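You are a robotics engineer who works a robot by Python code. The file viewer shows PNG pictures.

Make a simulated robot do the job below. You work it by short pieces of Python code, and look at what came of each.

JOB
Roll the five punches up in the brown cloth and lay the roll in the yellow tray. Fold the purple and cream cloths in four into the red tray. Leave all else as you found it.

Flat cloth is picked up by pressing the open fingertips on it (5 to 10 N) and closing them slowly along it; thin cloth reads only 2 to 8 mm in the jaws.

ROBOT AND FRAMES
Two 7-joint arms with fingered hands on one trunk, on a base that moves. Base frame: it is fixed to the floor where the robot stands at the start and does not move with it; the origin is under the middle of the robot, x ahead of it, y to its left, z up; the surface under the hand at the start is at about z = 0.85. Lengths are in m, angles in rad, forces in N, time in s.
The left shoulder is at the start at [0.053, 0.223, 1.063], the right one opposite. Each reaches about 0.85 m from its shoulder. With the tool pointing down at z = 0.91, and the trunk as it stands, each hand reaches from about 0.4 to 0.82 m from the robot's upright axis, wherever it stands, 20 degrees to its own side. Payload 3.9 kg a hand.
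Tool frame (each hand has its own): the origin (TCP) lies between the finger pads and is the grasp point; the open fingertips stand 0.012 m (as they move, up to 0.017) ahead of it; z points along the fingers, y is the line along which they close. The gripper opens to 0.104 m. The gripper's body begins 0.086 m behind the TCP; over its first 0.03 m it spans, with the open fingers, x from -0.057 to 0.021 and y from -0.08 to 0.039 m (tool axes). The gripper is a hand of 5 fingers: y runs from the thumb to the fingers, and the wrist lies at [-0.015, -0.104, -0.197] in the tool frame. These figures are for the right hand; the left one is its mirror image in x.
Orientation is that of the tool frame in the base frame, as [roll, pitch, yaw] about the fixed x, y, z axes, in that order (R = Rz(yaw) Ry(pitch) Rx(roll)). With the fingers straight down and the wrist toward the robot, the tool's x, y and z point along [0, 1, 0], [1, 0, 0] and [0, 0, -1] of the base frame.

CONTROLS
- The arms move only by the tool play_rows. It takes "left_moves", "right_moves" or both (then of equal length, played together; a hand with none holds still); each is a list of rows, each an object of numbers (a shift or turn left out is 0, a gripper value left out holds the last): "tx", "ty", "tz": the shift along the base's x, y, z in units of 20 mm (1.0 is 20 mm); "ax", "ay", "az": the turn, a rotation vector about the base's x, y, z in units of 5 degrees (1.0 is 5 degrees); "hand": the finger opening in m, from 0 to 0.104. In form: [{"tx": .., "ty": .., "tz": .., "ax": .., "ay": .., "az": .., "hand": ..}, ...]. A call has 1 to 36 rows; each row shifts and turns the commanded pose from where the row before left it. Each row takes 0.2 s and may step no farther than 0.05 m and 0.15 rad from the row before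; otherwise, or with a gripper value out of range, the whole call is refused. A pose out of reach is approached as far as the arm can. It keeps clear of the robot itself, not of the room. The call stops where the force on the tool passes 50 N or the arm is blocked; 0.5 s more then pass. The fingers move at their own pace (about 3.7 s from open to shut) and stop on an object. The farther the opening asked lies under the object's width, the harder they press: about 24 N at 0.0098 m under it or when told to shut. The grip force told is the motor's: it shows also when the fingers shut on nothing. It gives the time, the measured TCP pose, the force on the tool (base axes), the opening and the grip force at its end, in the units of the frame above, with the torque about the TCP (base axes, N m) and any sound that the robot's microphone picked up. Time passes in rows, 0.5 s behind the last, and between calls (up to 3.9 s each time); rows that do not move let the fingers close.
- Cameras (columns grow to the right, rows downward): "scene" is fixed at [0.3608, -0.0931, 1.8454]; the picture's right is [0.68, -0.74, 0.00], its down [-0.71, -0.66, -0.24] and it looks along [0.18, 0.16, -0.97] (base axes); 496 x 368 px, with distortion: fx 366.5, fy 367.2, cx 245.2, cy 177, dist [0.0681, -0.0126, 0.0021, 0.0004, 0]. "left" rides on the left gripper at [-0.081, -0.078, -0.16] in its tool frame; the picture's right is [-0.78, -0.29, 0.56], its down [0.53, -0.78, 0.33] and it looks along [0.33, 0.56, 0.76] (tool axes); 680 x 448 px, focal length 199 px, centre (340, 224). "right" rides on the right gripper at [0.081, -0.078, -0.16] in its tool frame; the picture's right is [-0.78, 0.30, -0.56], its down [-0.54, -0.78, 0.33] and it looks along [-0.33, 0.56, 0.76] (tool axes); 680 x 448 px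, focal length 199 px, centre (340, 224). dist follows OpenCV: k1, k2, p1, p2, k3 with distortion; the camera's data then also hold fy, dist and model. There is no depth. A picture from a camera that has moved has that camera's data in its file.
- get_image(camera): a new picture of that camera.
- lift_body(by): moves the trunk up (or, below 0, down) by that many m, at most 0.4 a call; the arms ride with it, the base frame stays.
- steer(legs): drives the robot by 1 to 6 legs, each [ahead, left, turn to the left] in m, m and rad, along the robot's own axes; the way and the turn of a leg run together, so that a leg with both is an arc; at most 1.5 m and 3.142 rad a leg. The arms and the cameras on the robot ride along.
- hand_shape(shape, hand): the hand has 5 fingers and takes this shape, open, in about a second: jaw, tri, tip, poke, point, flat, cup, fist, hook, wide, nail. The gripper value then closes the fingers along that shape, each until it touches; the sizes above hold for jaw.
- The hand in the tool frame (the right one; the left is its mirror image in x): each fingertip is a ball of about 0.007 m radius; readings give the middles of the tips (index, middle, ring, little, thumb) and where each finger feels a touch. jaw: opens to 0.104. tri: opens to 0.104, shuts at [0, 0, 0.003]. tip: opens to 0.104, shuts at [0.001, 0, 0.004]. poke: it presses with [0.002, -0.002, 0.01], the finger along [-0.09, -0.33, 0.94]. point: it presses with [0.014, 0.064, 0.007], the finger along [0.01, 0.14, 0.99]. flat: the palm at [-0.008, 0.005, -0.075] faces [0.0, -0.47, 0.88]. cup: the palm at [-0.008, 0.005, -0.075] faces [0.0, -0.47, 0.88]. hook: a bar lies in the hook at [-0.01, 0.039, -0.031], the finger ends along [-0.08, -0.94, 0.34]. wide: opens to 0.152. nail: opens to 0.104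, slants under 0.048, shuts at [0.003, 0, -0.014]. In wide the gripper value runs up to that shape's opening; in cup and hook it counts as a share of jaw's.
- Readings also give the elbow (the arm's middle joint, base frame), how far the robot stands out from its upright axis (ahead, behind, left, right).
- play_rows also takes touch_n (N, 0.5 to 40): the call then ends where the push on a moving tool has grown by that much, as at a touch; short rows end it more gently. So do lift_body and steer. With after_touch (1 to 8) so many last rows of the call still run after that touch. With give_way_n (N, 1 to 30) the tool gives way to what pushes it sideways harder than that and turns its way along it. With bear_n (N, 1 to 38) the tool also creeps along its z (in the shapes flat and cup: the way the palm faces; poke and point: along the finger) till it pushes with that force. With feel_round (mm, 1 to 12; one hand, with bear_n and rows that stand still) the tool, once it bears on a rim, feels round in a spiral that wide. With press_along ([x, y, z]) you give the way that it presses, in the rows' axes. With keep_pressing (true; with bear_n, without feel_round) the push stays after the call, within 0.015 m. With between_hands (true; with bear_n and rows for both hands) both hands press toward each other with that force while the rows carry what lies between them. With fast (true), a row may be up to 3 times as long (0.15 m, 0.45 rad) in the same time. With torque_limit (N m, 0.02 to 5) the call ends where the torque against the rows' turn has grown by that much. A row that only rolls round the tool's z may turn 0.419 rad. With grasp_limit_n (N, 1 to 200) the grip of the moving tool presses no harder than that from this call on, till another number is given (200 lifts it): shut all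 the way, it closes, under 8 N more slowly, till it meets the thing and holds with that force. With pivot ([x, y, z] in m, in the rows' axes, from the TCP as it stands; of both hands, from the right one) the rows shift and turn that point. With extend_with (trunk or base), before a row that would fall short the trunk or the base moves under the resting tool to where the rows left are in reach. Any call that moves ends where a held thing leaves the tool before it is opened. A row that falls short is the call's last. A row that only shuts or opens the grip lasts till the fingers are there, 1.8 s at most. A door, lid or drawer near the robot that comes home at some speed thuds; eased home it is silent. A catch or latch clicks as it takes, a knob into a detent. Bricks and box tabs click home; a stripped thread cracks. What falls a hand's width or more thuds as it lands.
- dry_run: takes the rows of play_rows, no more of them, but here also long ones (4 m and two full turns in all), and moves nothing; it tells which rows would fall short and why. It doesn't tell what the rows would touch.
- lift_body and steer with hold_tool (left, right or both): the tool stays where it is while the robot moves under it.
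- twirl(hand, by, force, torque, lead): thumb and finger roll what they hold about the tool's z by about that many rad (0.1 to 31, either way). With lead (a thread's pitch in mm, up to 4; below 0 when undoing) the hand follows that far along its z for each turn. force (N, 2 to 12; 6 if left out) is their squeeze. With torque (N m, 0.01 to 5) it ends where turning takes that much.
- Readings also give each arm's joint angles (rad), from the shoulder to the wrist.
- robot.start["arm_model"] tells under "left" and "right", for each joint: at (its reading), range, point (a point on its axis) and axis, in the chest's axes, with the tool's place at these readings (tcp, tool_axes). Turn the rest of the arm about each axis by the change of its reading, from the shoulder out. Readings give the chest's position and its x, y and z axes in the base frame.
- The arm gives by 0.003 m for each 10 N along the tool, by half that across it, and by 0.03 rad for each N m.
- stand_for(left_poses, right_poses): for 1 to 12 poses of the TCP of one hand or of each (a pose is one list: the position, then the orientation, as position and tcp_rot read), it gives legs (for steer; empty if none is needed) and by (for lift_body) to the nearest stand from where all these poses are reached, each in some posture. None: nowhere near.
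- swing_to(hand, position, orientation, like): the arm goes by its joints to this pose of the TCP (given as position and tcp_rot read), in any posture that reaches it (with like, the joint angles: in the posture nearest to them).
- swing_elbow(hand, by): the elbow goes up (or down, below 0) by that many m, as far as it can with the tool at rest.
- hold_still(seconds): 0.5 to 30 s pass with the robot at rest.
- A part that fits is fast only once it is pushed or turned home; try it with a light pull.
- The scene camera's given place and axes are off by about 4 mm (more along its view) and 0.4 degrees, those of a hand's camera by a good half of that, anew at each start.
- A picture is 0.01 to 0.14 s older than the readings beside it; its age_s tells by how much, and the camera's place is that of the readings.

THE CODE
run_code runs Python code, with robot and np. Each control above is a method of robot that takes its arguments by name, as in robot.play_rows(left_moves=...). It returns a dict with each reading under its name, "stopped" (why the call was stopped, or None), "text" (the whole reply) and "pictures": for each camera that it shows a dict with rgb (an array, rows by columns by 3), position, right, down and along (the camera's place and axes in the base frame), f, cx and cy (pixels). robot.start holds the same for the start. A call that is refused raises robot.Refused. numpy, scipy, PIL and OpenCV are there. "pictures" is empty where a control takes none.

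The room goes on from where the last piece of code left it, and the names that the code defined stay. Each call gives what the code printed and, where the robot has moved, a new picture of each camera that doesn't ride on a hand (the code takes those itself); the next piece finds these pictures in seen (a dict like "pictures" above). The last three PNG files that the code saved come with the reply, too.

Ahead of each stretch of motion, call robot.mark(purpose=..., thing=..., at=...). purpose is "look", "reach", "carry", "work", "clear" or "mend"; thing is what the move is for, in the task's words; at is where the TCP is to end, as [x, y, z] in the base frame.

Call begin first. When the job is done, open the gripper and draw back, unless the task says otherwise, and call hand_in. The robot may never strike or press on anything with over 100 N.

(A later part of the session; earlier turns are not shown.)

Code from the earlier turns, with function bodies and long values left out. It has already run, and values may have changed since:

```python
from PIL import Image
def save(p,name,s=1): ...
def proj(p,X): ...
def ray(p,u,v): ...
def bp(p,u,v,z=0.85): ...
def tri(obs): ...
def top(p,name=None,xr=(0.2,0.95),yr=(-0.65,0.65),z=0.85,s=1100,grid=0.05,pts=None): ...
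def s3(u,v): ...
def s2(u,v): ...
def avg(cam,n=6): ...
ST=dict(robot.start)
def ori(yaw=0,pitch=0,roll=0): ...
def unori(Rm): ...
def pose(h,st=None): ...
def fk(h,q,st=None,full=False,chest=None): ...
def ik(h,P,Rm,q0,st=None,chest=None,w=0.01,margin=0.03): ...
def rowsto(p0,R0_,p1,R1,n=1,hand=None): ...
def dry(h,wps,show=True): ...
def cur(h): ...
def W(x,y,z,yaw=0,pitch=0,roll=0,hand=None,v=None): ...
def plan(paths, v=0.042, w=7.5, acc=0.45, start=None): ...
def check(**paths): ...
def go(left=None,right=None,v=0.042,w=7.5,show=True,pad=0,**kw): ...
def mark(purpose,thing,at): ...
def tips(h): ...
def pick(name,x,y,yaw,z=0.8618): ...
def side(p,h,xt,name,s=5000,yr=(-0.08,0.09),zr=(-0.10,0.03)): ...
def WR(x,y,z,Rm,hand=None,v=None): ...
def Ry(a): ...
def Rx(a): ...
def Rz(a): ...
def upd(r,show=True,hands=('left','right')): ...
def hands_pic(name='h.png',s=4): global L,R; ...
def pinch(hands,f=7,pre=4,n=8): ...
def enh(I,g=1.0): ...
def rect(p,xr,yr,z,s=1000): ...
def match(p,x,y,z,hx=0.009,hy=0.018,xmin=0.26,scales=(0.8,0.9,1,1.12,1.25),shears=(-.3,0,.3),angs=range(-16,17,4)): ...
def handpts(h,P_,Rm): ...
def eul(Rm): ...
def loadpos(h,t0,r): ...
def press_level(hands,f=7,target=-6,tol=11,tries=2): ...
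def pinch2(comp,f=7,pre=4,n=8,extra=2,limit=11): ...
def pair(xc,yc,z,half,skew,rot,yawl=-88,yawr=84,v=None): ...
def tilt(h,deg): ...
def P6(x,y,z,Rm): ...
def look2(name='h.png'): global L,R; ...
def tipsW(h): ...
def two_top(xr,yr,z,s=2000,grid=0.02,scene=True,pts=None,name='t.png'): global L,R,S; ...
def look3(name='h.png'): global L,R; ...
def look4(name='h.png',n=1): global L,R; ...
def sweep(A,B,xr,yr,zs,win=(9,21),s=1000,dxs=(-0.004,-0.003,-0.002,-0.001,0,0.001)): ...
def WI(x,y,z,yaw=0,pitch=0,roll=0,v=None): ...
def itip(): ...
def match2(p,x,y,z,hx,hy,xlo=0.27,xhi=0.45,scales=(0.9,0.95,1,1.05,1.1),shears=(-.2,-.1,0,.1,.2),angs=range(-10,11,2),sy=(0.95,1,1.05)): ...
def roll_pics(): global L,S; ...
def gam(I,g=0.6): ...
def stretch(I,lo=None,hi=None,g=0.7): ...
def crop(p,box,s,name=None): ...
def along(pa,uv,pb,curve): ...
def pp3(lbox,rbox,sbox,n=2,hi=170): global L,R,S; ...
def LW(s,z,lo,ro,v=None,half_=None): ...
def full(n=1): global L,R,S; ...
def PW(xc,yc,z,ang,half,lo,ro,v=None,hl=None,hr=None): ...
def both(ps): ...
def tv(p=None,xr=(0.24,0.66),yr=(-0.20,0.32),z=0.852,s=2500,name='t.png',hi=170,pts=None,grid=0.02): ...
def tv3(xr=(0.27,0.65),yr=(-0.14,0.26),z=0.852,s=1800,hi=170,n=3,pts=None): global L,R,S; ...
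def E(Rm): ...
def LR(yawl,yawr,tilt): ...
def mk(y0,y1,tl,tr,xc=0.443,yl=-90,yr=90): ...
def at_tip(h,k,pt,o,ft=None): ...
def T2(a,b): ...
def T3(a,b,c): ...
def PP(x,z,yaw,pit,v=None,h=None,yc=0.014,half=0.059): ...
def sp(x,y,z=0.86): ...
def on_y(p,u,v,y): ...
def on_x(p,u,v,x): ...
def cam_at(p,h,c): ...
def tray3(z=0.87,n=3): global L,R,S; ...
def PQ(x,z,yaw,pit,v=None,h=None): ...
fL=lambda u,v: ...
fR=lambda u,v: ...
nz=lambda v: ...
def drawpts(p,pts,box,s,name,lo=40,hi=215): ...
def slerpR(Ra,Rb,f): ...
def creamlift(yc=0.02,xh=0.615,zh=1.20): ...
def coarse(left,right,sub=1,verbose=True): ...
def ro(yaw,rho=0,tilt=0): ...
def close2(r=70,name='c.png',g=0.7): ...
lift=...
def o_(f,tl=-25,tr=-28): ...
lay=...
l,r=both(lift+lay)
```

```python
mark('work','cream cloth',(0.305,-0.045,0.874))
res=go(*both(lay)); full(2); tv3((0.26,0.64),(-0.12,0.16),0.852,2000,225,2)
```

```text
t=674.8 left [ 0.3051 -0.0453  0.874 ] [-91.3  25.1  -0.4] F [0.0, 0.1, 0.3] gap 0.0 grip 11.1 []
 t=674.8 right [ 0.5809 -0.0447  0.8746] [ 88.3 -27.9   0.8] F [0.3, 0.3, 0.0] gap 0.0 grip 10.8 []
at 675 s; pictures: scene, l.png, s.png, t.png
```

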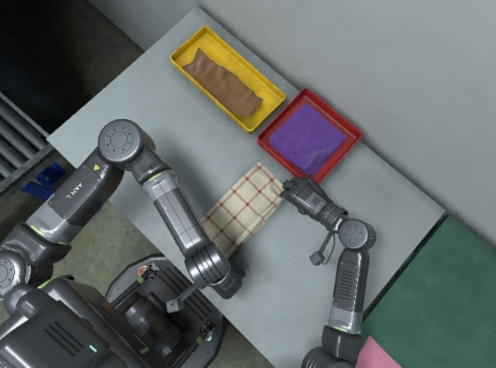

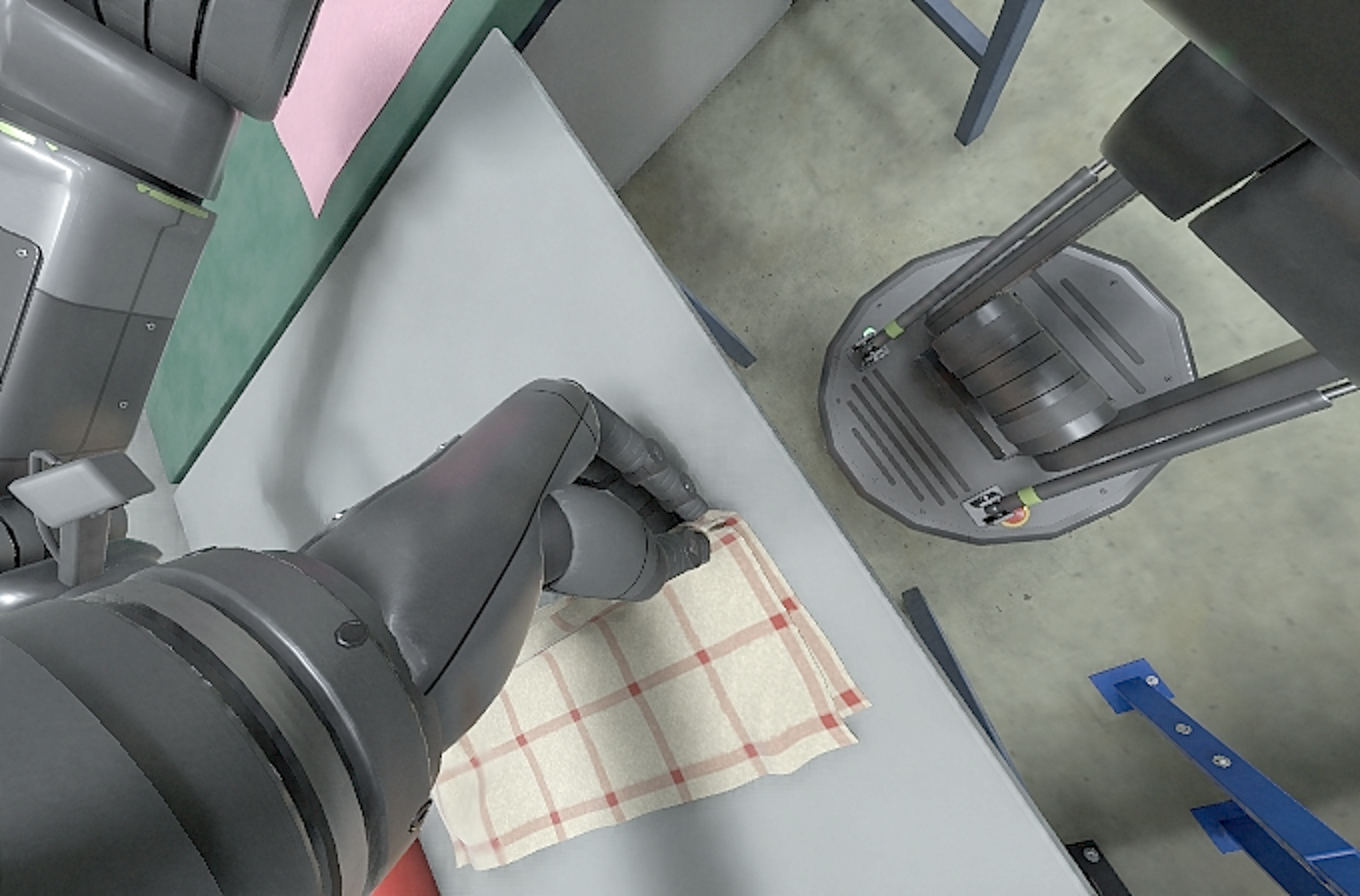

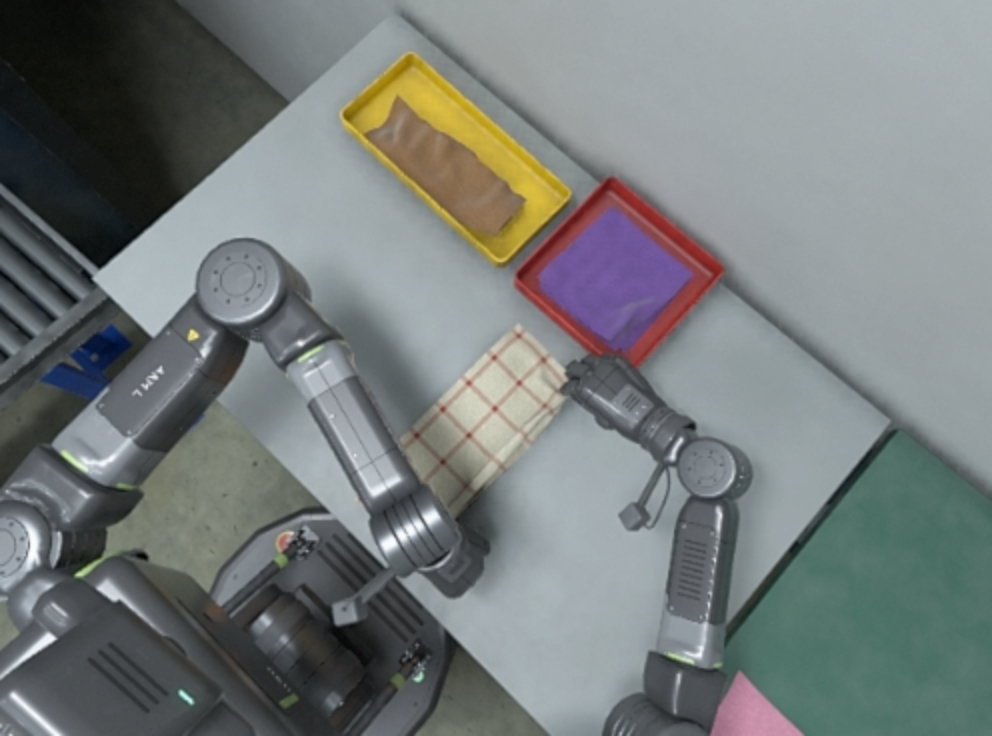

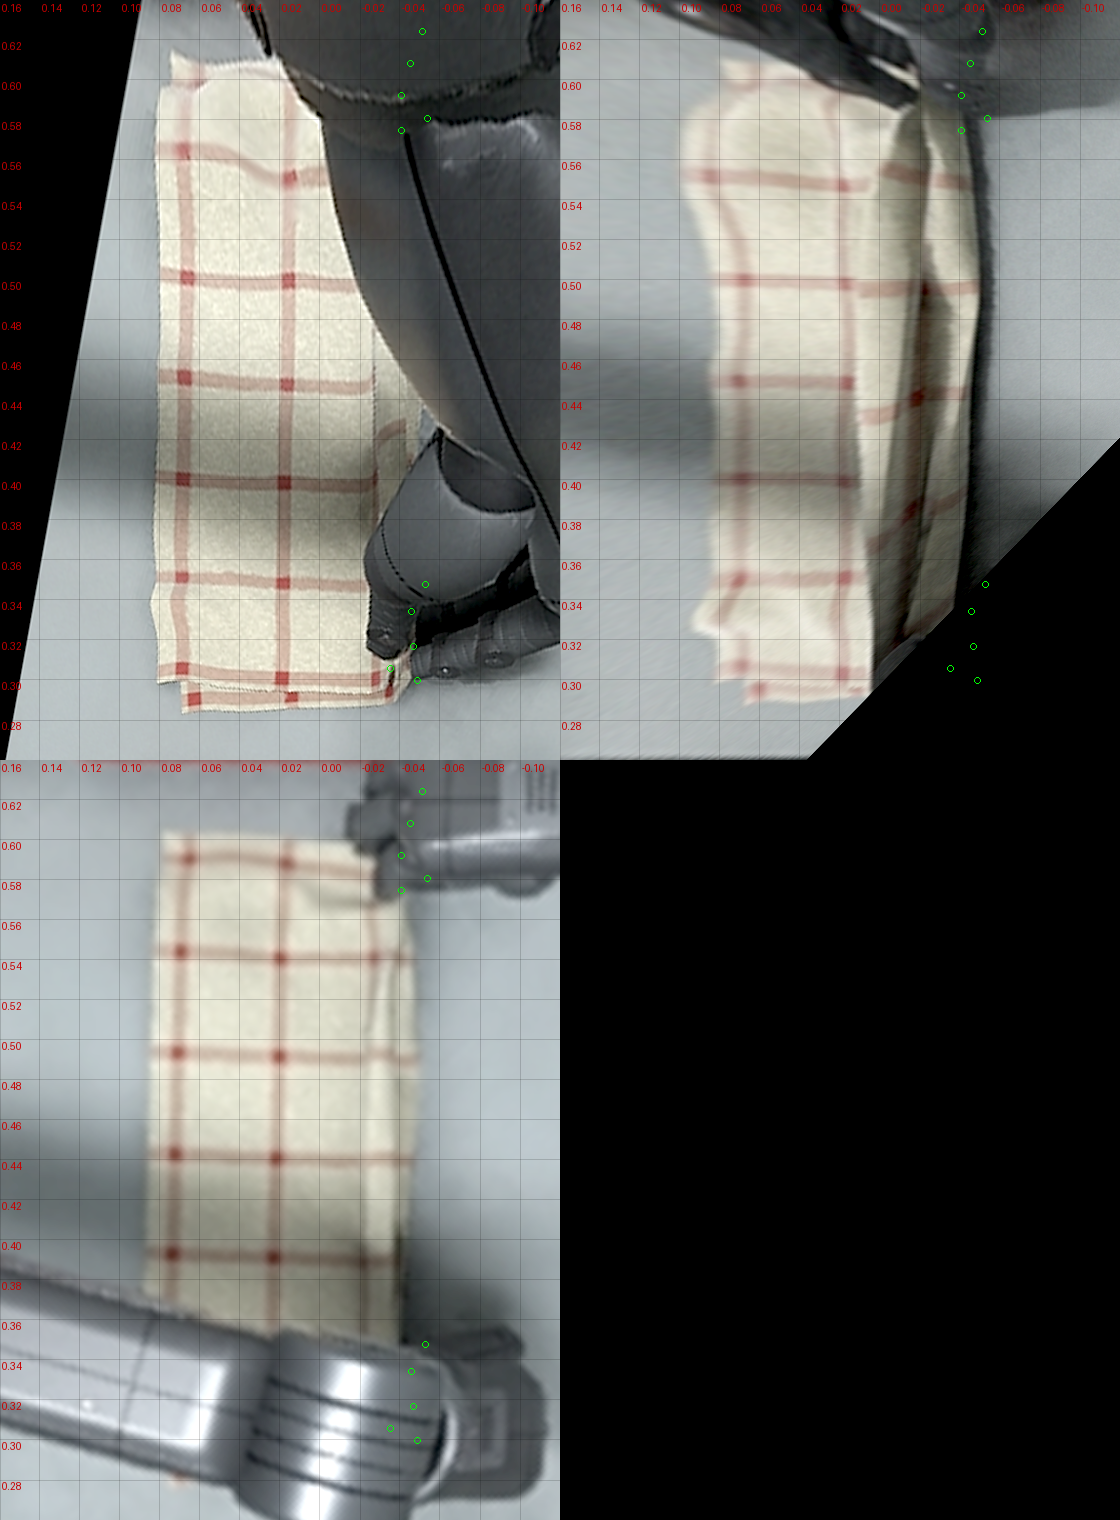

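```python
mark('clear','cream cloth',(0.32,-0.07,0.93))
rows=[dict(hand=0.03,tz=0.02) for i in range(5)]
res=robot.play_rows(left_moves=rows,right_moves=rows); upd(res)
tv3((0.26,0.64),(-0.12,0.16),0.852,2000,225,2); close2(90)
```

```text
t=676.6 left [ 0.305  -0.045   0.8761] [-91.3  25.1  -0.4] F [-0.3, -0.3, 0.0] gap 0.0311 grip 0.1 []
 t=676.6 right [ 0.5811 -0.0447  0.876 ] [ 88.3 -27.9   0.8] F [0.6, 0.6, 0.0] gap 0.0307 grip 0.0 []
at 677 s; pictures: scene, t.png, c.png
```

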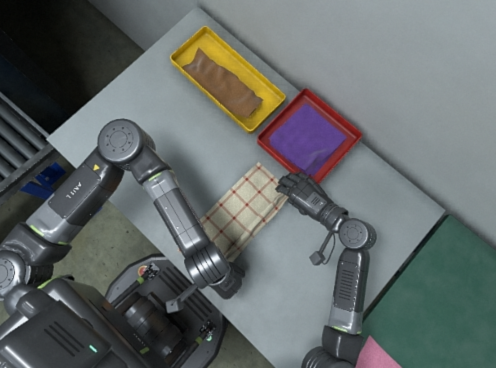

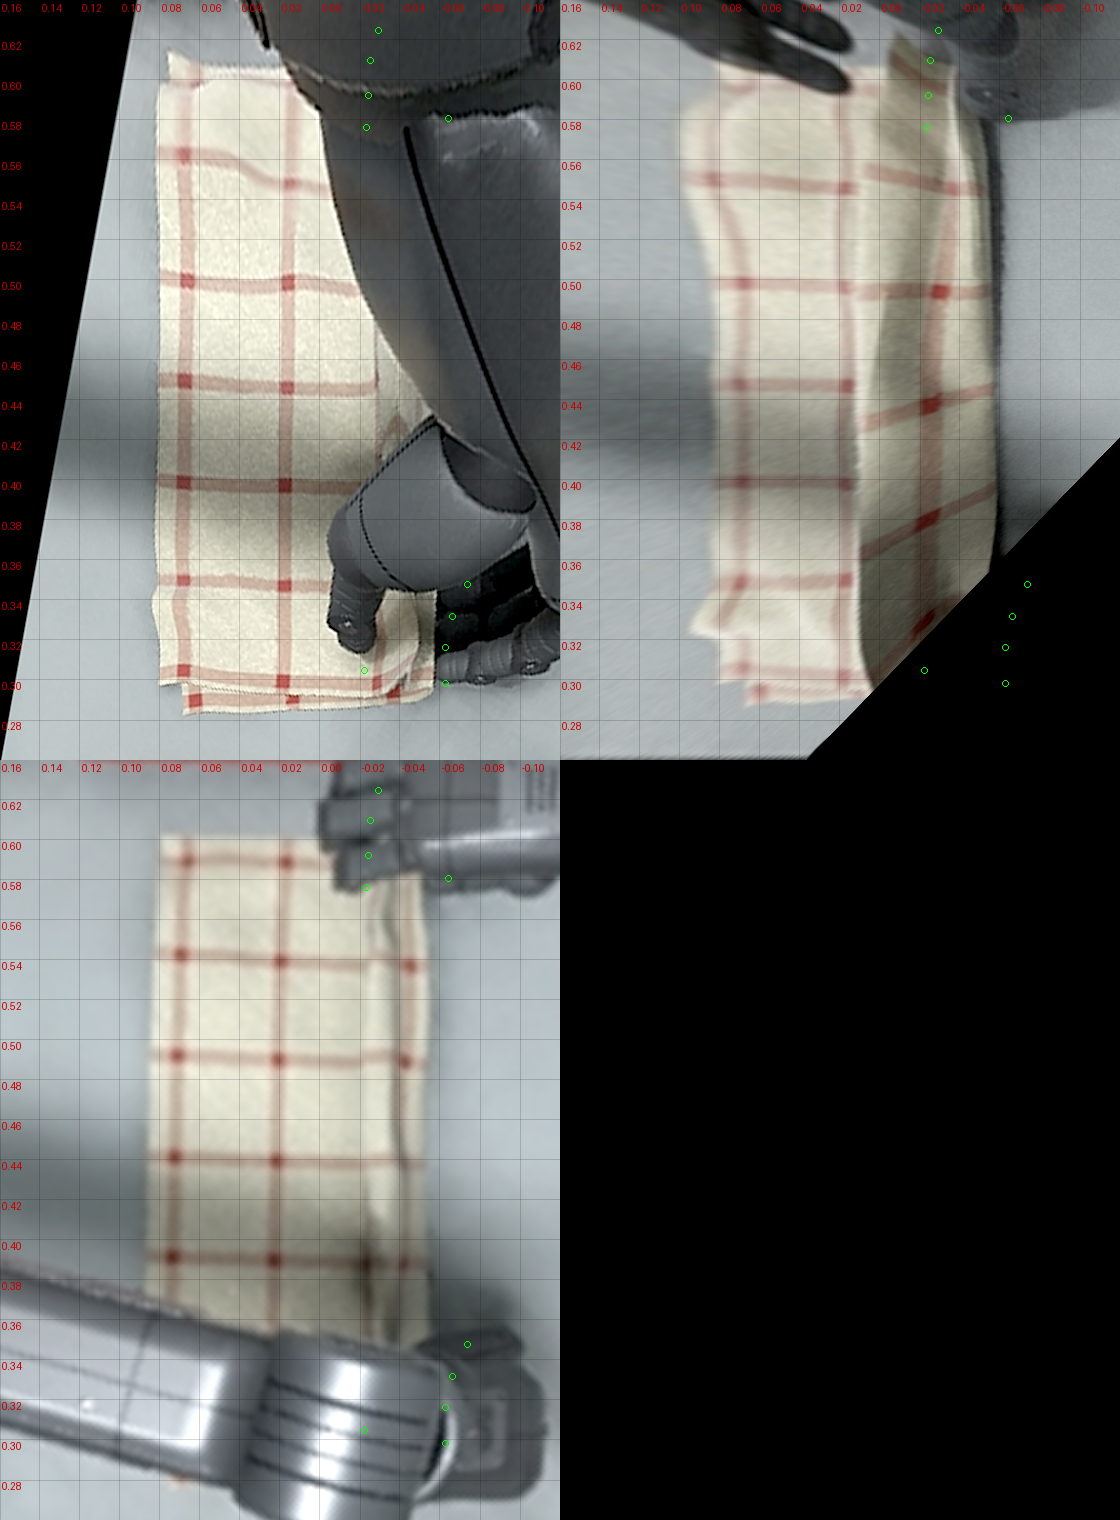

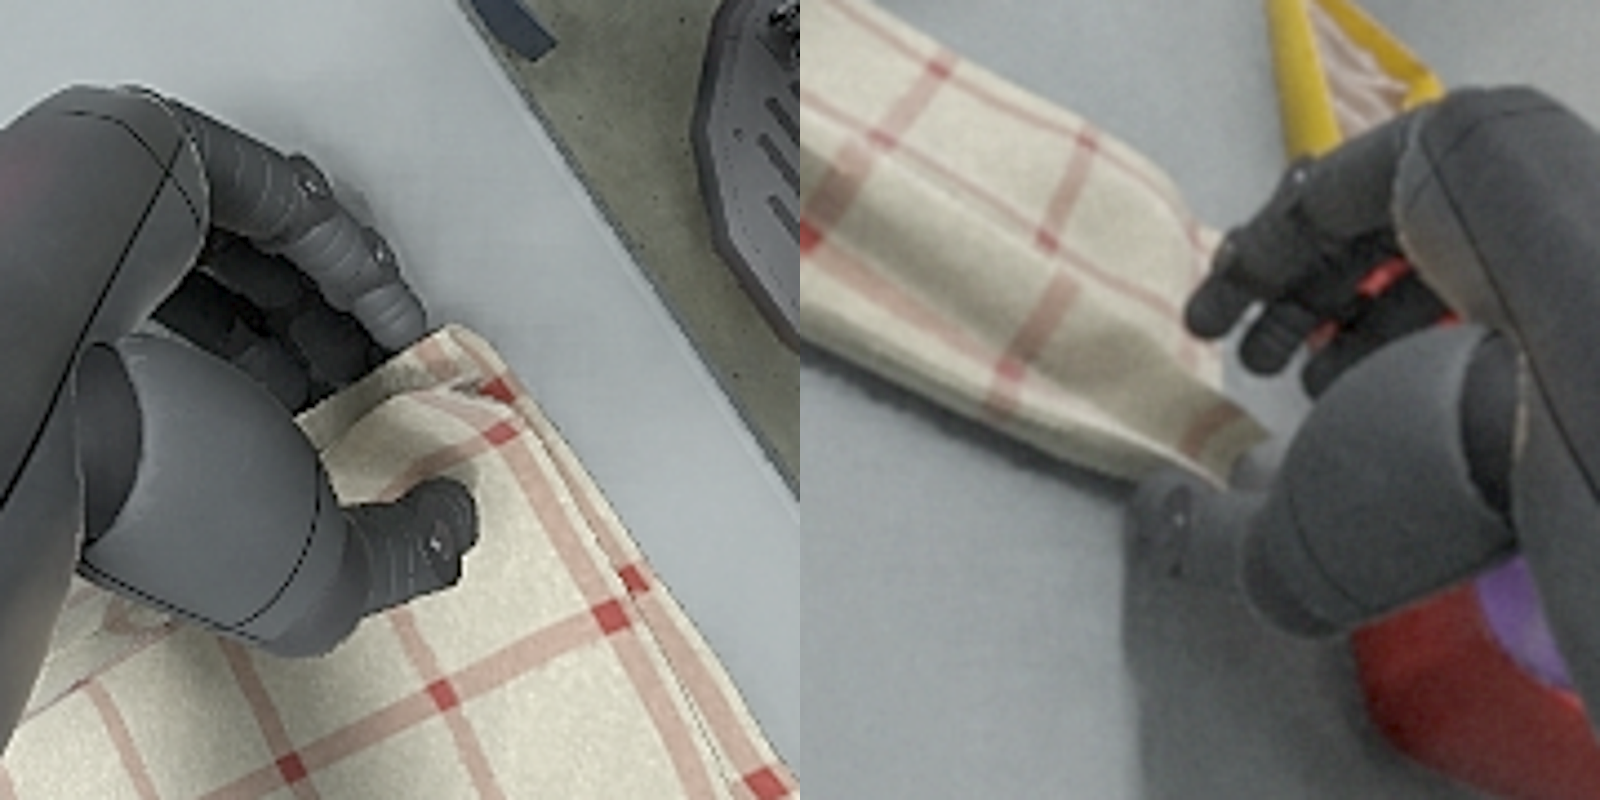

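```python
ps=[PW(0.443,-0.06,0.872,180,0.138,*o_(0.6),v=0.01),PW(0.443,-0.092,0.872,180,0.138,*o_(0.55),v=0.012),PW(0.443,-0.10,0.92,180,0.138,*o_(0.2),v=0.02)]
l,r=both(ps)
if check(left=l,right=r):
    res=go(l,r); tv3((0.26,0.64),(-0.12,0.16),0.852,2000,225,2); close2(120)
```

```text
9 rows: every row is in reach
 t=678.9 left [ 0.3044 -0.1003  0.9205] [-90.9   5.1  -0.2] F [0.0, 0.2, 0.1] gap 0.0311 grip 0.1 []
 t=678.9 right [ 0.5809 -0.1001  0.9209] [89.1 -5.6  0.3] F [0.5, 0.7, 0.0] gap 0.0307 grip 0.0 []
at 679 s; pictures: scene, t.png, c.png
```

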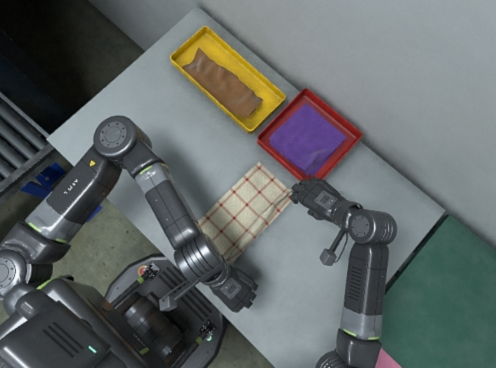

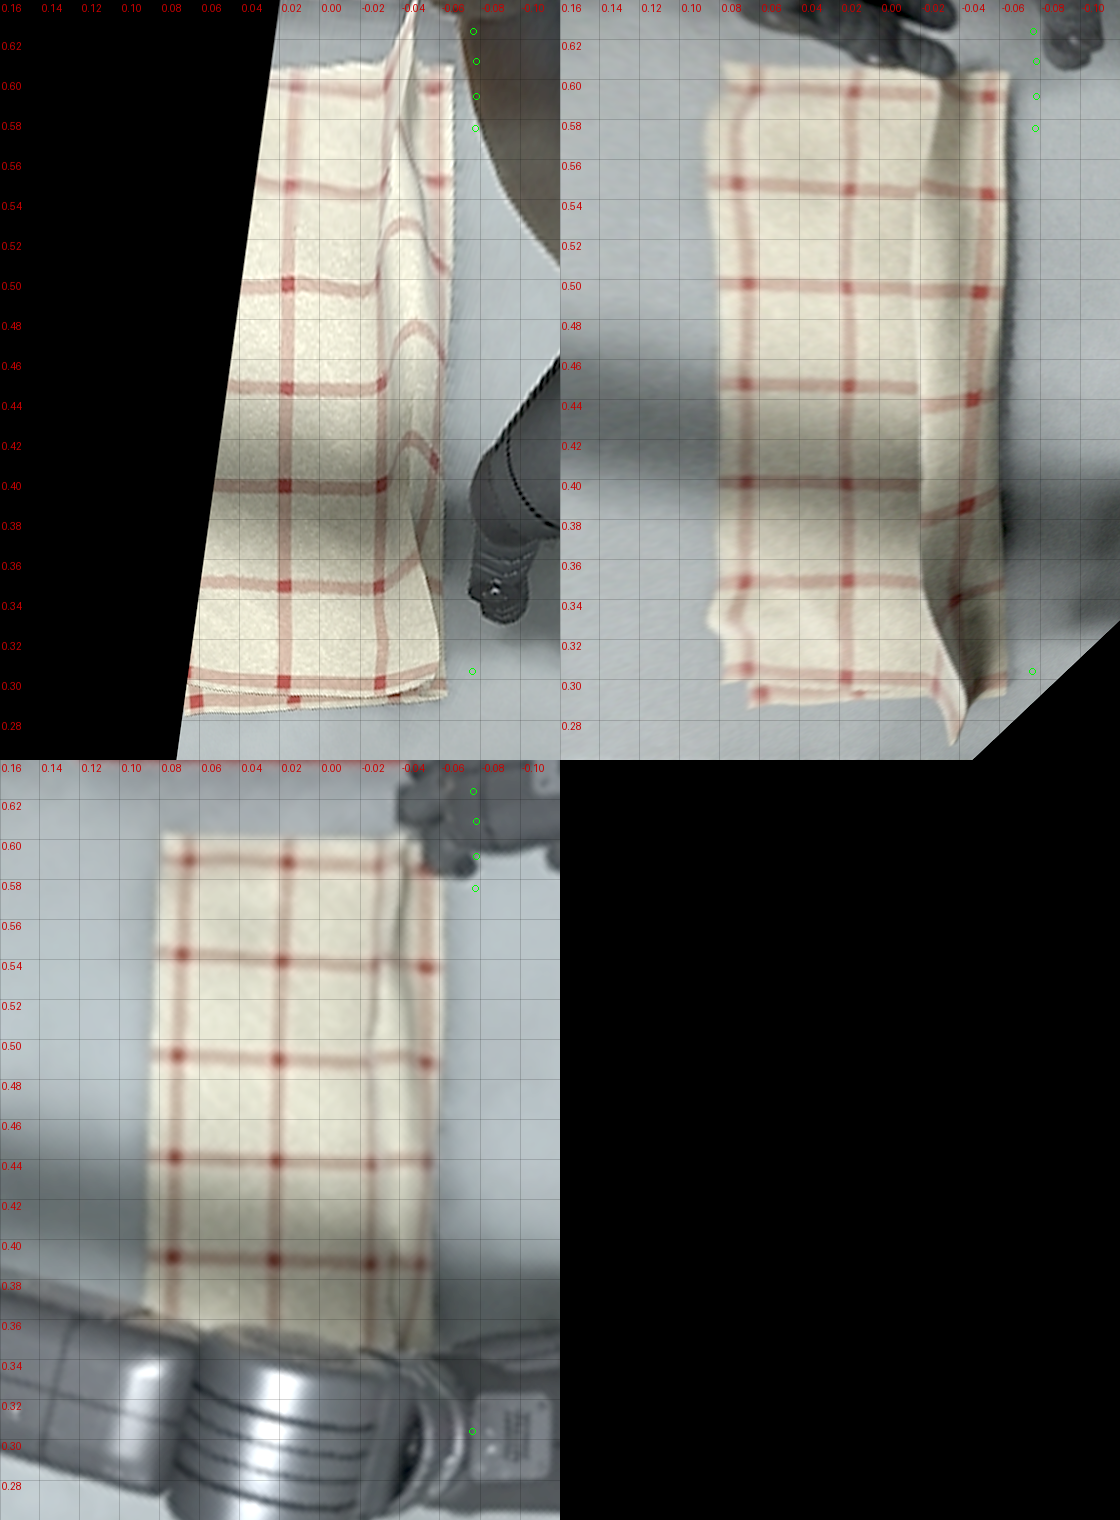

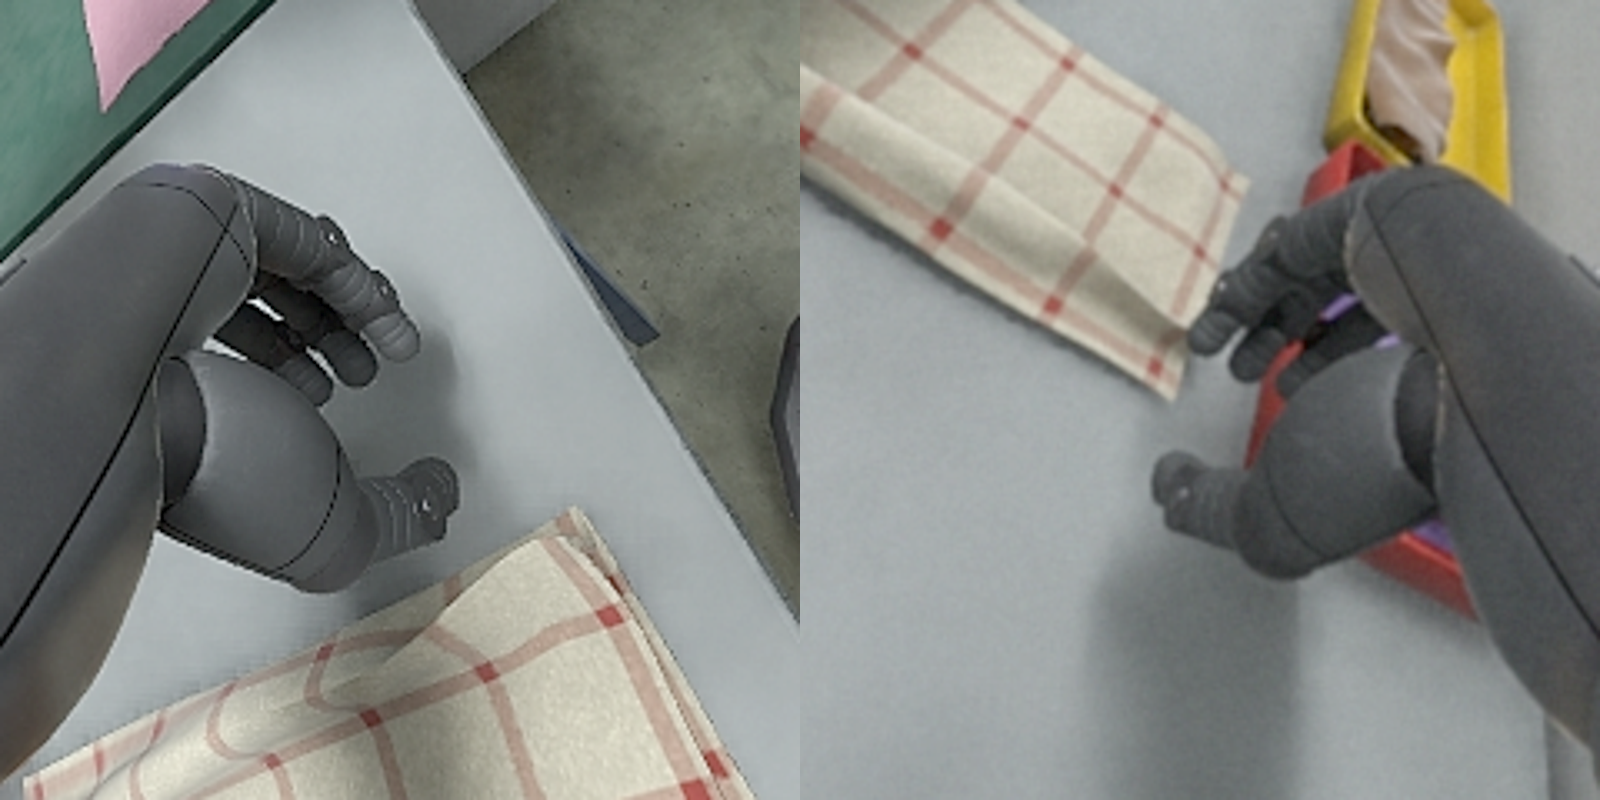

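```python
L,R,S=avg('left',6),avg('right',8),avg('scene',8)
def zoomat(p,X,r,sz=800,g=0.9):
    u,v=proj(p,np.array(X))[:2]
    return gam(Image.fromarray(p['rgb']).crop((int(u)-r,int(v)-r,int(u)+r,int(v)+r)).resize((sz,sz),Image.LANCZOS),g),(int(u)-r,int(v)-r,sz/(2*r))
I=Image.new('RGB',(1600,1600)); meta=[]
for i,(p,X,r) in enumerate([(L,(0.31,-0.04,0.855),50),(L,(0.5,-0.04,0.855),60),(R,(0.33,-0.04,0.855),80),(R,(0.57,-0.04,0.855),60)]):
    im,m=zoomat(p,X,r); I.paste(im,((i%2)*800,(i//2)*800)); meta.append(m)
I.save('c.png'); print(meta); print(L['position'],R['position'])
```

```text
[(340, 269, 8.0), (214, 312, 6.666666666666667), (25, 24, 5.0), (253, 171, 6.666666666666667)]
[ 0.2261 -0.0359  1.0864] [ 0.5005 -0.1927  1.0723]
at 679 s; pictures: c.png
```

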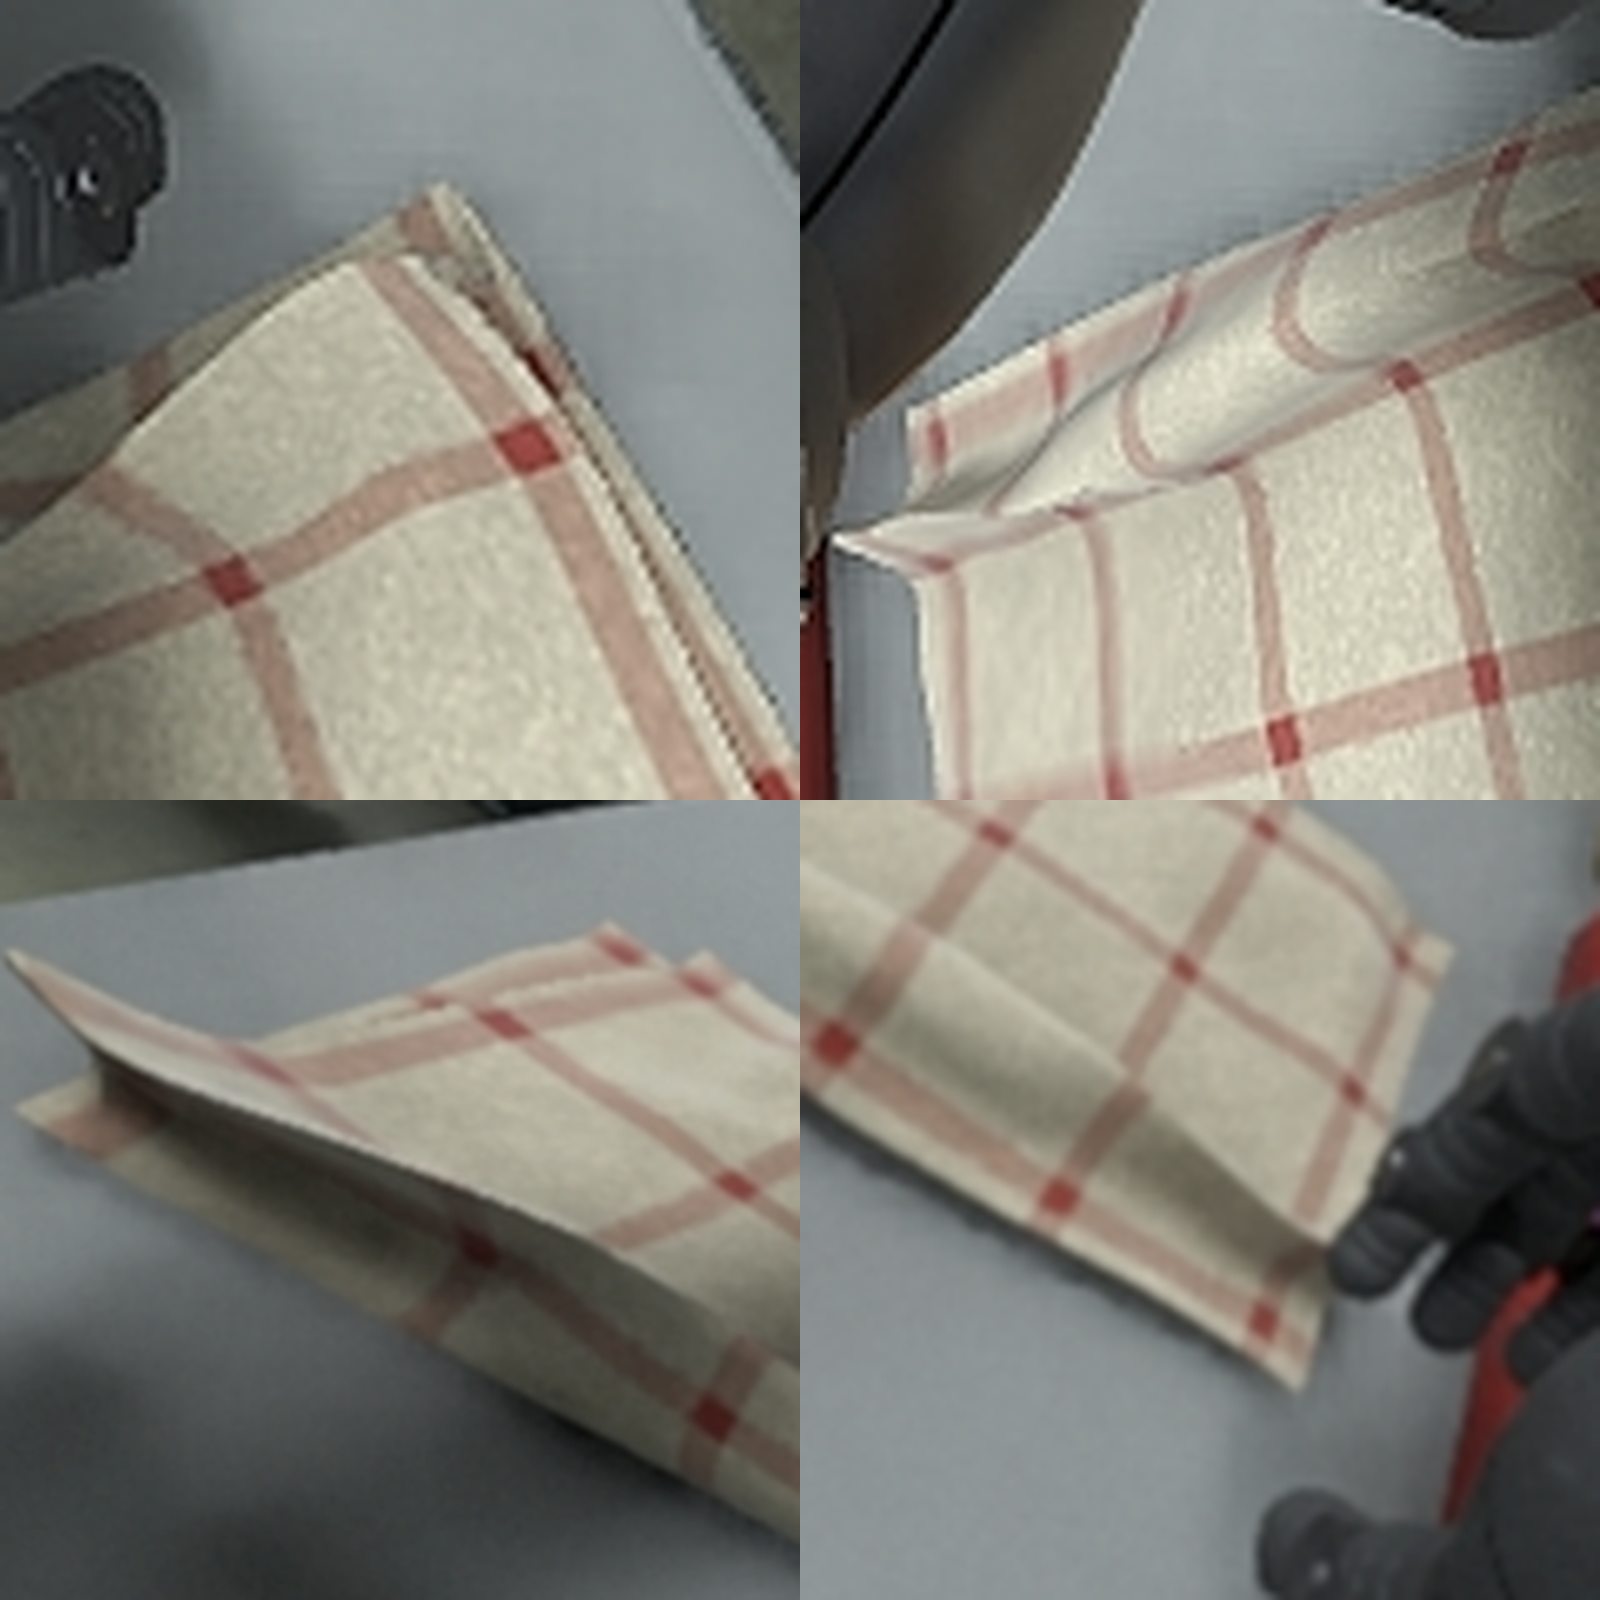

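```python
def uv(k,a,b):
    m=meta[k]; return m[0]+(a-(k%2)*800)/m[2]-0.5,m[1]+(b-(k//2)*800)/m[2]-0.5
for nm,(k1,a1,b1),(k2,a2,b2) in [('c3 far',(1,937,440),(3,1263,1320)),('c3 .55',(1,1058,372),(3,1060,1198)),('c3 .50',(1,1180,305),(3,835,1045)),('c3 .40',(1,1510,160),(2,715,1420)),
   ('fin near',(0,415,255),(2,10,950)),('fin far',(1,830,540),(3,1335,1245)),('fold near',(0,443,183),(2,15,1110)),('fold far',(1,908,408),(3,1297,1393)),('c2 near',(0,527,447),(2,275,1070)),('apex .40',(1,1487,225),(2,745,1340)),('apex .55',(1,1135,385),(3,1140,1085)),('apex .50',(1,1285,300),(3,930,928))]:
    X,e=tri([(L,*uv(k1,a1,b1)),(R,*uv(k2,a2,b2))]); print(nm,X.round(4),e)
```

```text
c3 far [ 0.5894 -0.0572  0.8563] [array([-0.1,  0.1]), array([-0.1,  0. ])]
c3 .55 [ 0.5414 -0.0583  0.8582] [array([-0.2,  0.3]), array([-0.3,  0.2])]
c3 .50 [ 0.4937 -0.0585  0.8634] [array([-0.4,  0.7]), array([-0.8,  0.4])]
c3 .40 [ 0.396  -0.0554  0.8692] [array([-0. ,  0.1]), array([-0.2,  0. ])]
fin near [ 0.2932 -0.054   0.8768] [array([-0. ,  0.8]), array([-1.7, -0.2])]
fin far [ 0.5898 -0.0476  0.88  ] [array([ 0.9, -1.2]), array([ 1. , -0.7])]
fold near [ 0.2925 -0.0632  0.8519] [array([-0. ,  0.4]), array([-1. , -0.1])]
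fold far [ 0.6023 -0.0667  0.8545] [array([-0., -0.]), array([-0., -0.])]
c2 near [ 0.2987 -0.0293  0.8535] [array([-0.1,  1.1]), array([-1.7, -0. ])]
apex .40 [ 0.3944 -0.0461  0.8827] [array([-0.3,  0.9]), array([-1.1,  0.3])]
apex .55 [ 0.5368 -0.0406  0.8572] [array([-7.5, 11.2]), array([-10.5,   5.2])]
apex .50 [ 0.4866 -0.0404  0.8596] [array([-8. , 13.9]), array([-14. ,   5.8])]
at 679 s; pictures: none, as the robot has not moved
```

```python
def TP(yl,yr,z,v=None): return W(0.308,yl+0.0225,z,-90,0,0,v=v),W(0.577,yr-0.0225,z,90,0,0)
ps=[TP(-0.032,-0.028,0.912),TP(-0.029,-0.026,0.875,0.016),TP(-0.046,-0.044,0.872,0.008),TP(-0.057,-0.056,0.8675,0.007)]
l,r=both(ps)
if check(left=l,right=r):
    mark('work','cream cloth',(0.308,-0.035,0.865))
    res=go(l,r)
    if not res['stopped']:
        rows=[{} for i in range(6)]
        res=robot.play_rows(left_moves=rows,right_moves=rows,bear_n=4); upd(res)
        tv3((0.26,0.64),(-0.12,0.16),0.852,2000,225,2); close2(100)
```

```text
11 rows: every row is in reach
 t=681.8 left [ 0.3075 -0.0333  0.8667] [-90.2   0.1   0. ] F [-0.3, 0.3, 0.3] gap 0.0311 grip 0.1 []
 t=681.8 right [ 0.5768 -0.0777  0.8669] [90.  -0.2 -0.1] F [0.8, 0.2, 0.0] gap 0.0307 grip 0.1 []
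 t=683.5 left [ 0.3082 -0.0341  0.8646] [-90.2  -0.2   0. ] F [-0.1, -0.2, 5.2] gap 0.0296 grip 0.0 []
 t=683.5 right [ 0.5771 -0.077   0.8631] [90.  -0.5 -0.2] F [0.1, 0.3, 3.9] gap 0.0307 grip 0.0 []
at 684 s; pictures: scene, t.png, c.png
```

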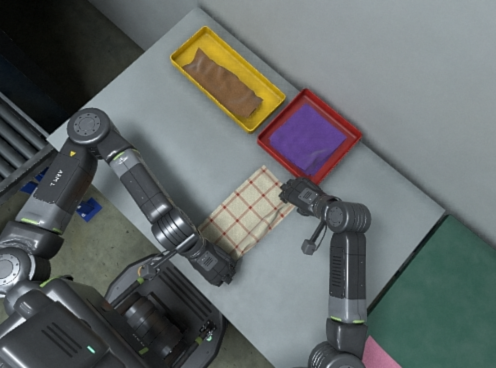

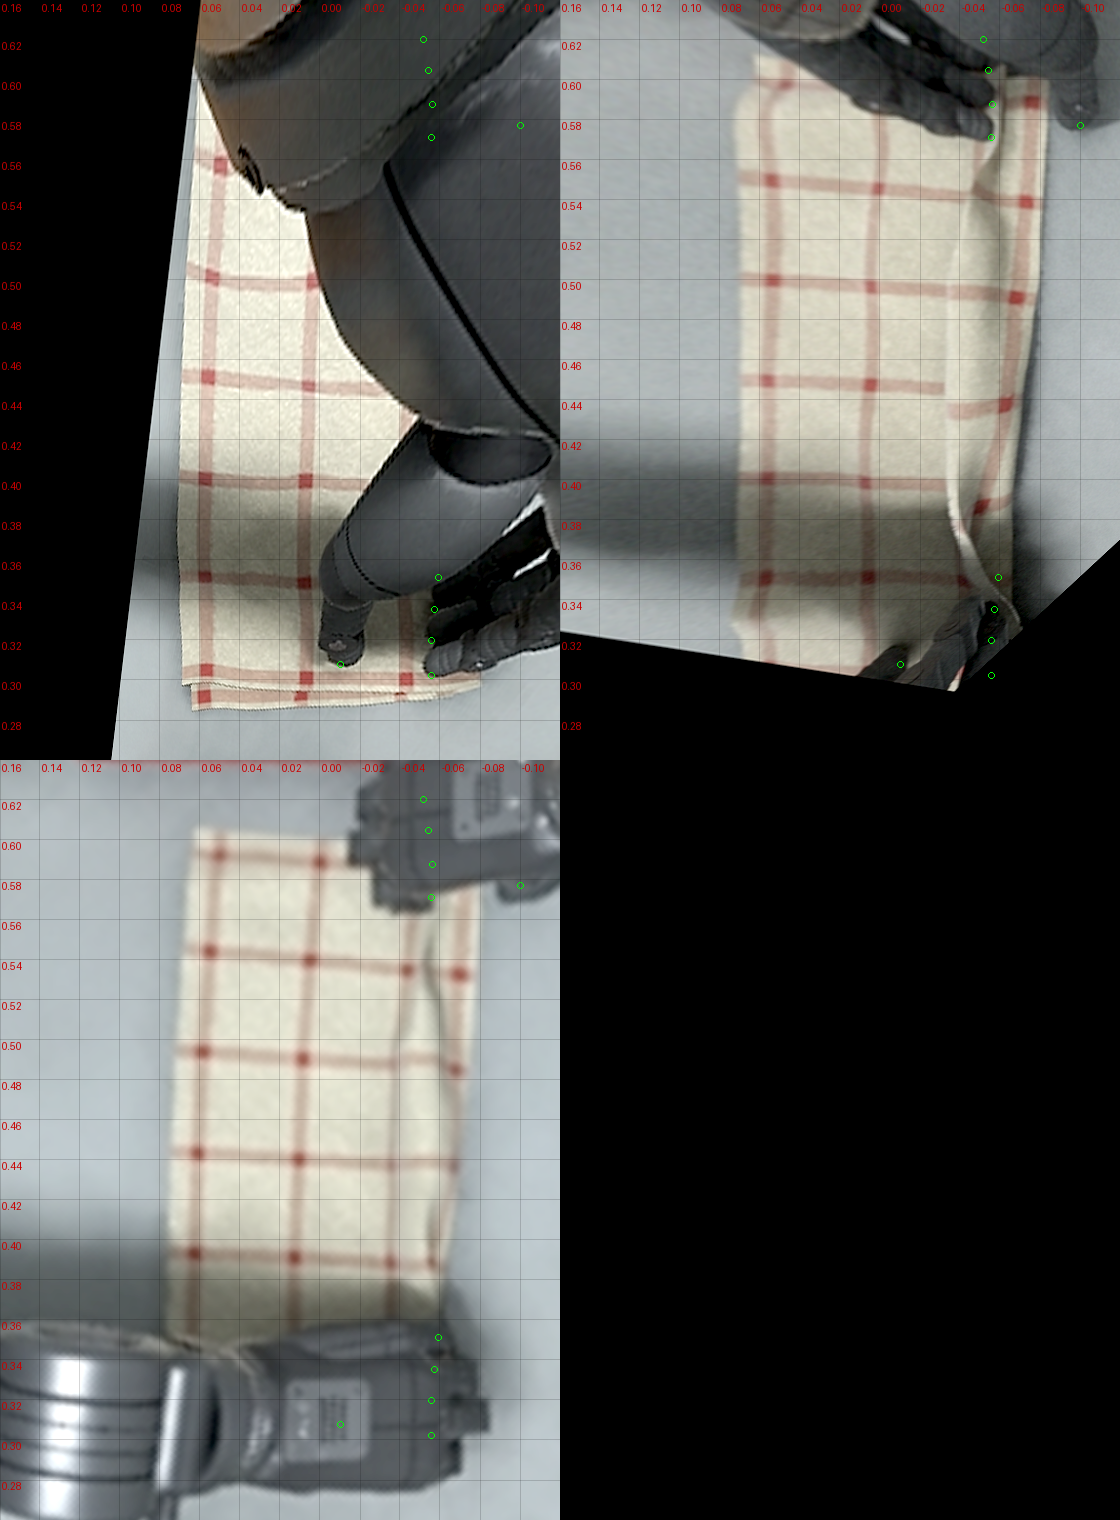

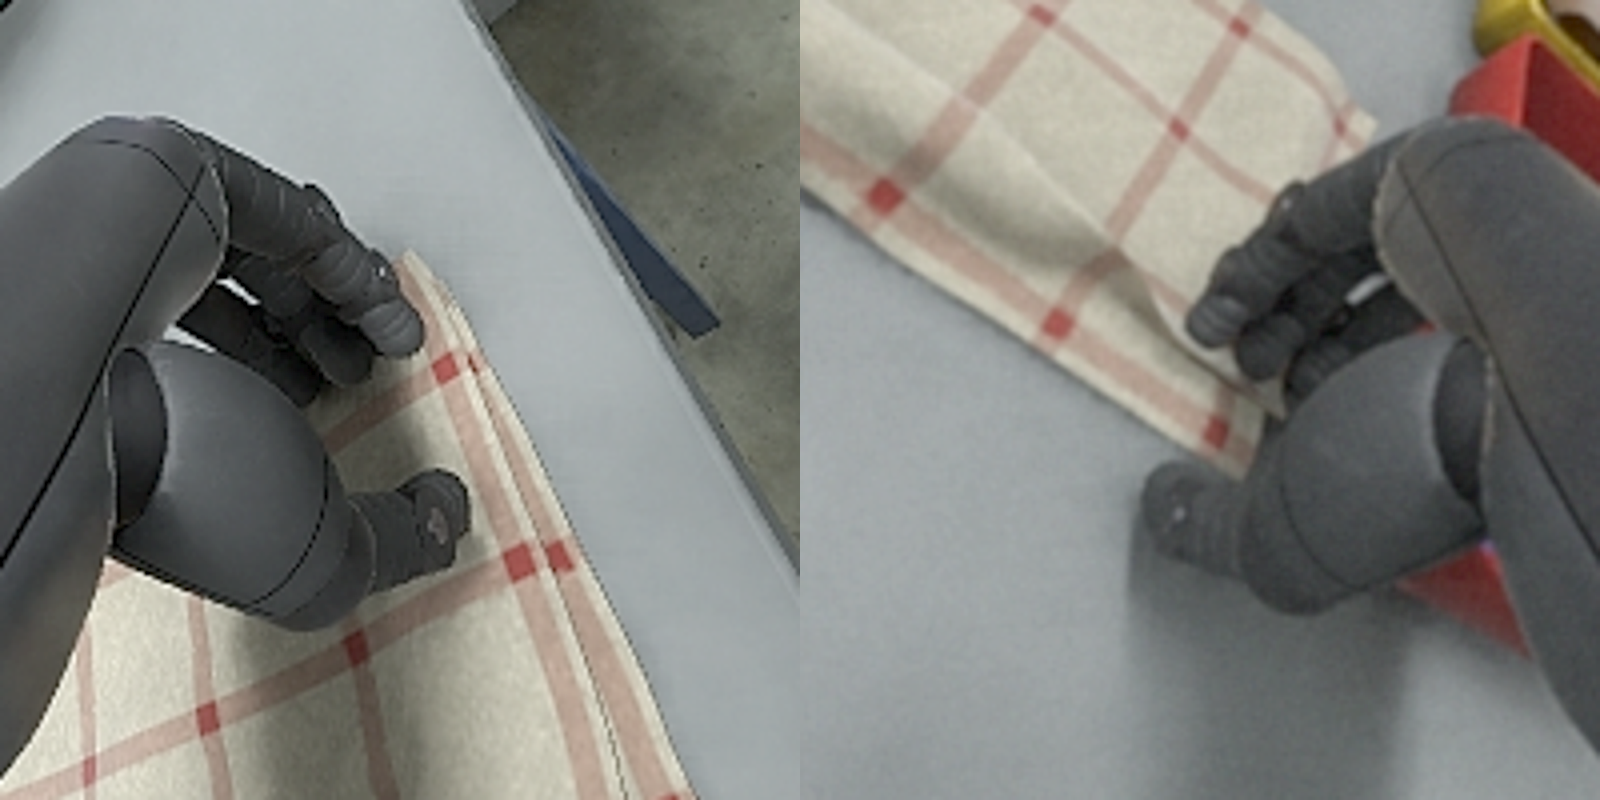

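```python
mark('work','cream cloth',(0.577,-0.094,0.865))
res=go(None,[W(0.577,-0.078,0.8775,90,0,0,v=0.008),W(0.577,-0.088,0.8765,90,0,0,v=0.006),W(0.577,-0.095,0.870,90,0,0,v=0.006)])
if not res['stopped']:
    res=robot.play_rows(right_moves=[{} for i in range(6)],bear_n=4); upd(res)
    tv3((0.26,0.64),(-0.12,0.16),0.852,2000,225,2); close2(100)
```

```text
t=685.2 right [ 0.5769 -0.0957  0.8674] [90.1  0.6  0.3] F [0.5, 0.1, 0.3] gap 0.0307 grip 0.1 []
 t=686.7 left [ 0.3086 -0.0337  0.8643] [-90.2  -0.1   0. ] F [0.6, 0.4, 5.0] gap 0.0311 grip 0.1 []
 t=686.7 right [ 0.5768 -0.0952  0.8644] [90.1  0.4  0.2] F [0.3, 1.0, 4.1] gap 0.0311 grip 0.1 []
at 687 s; pictures: scene, t.png, c.png
```

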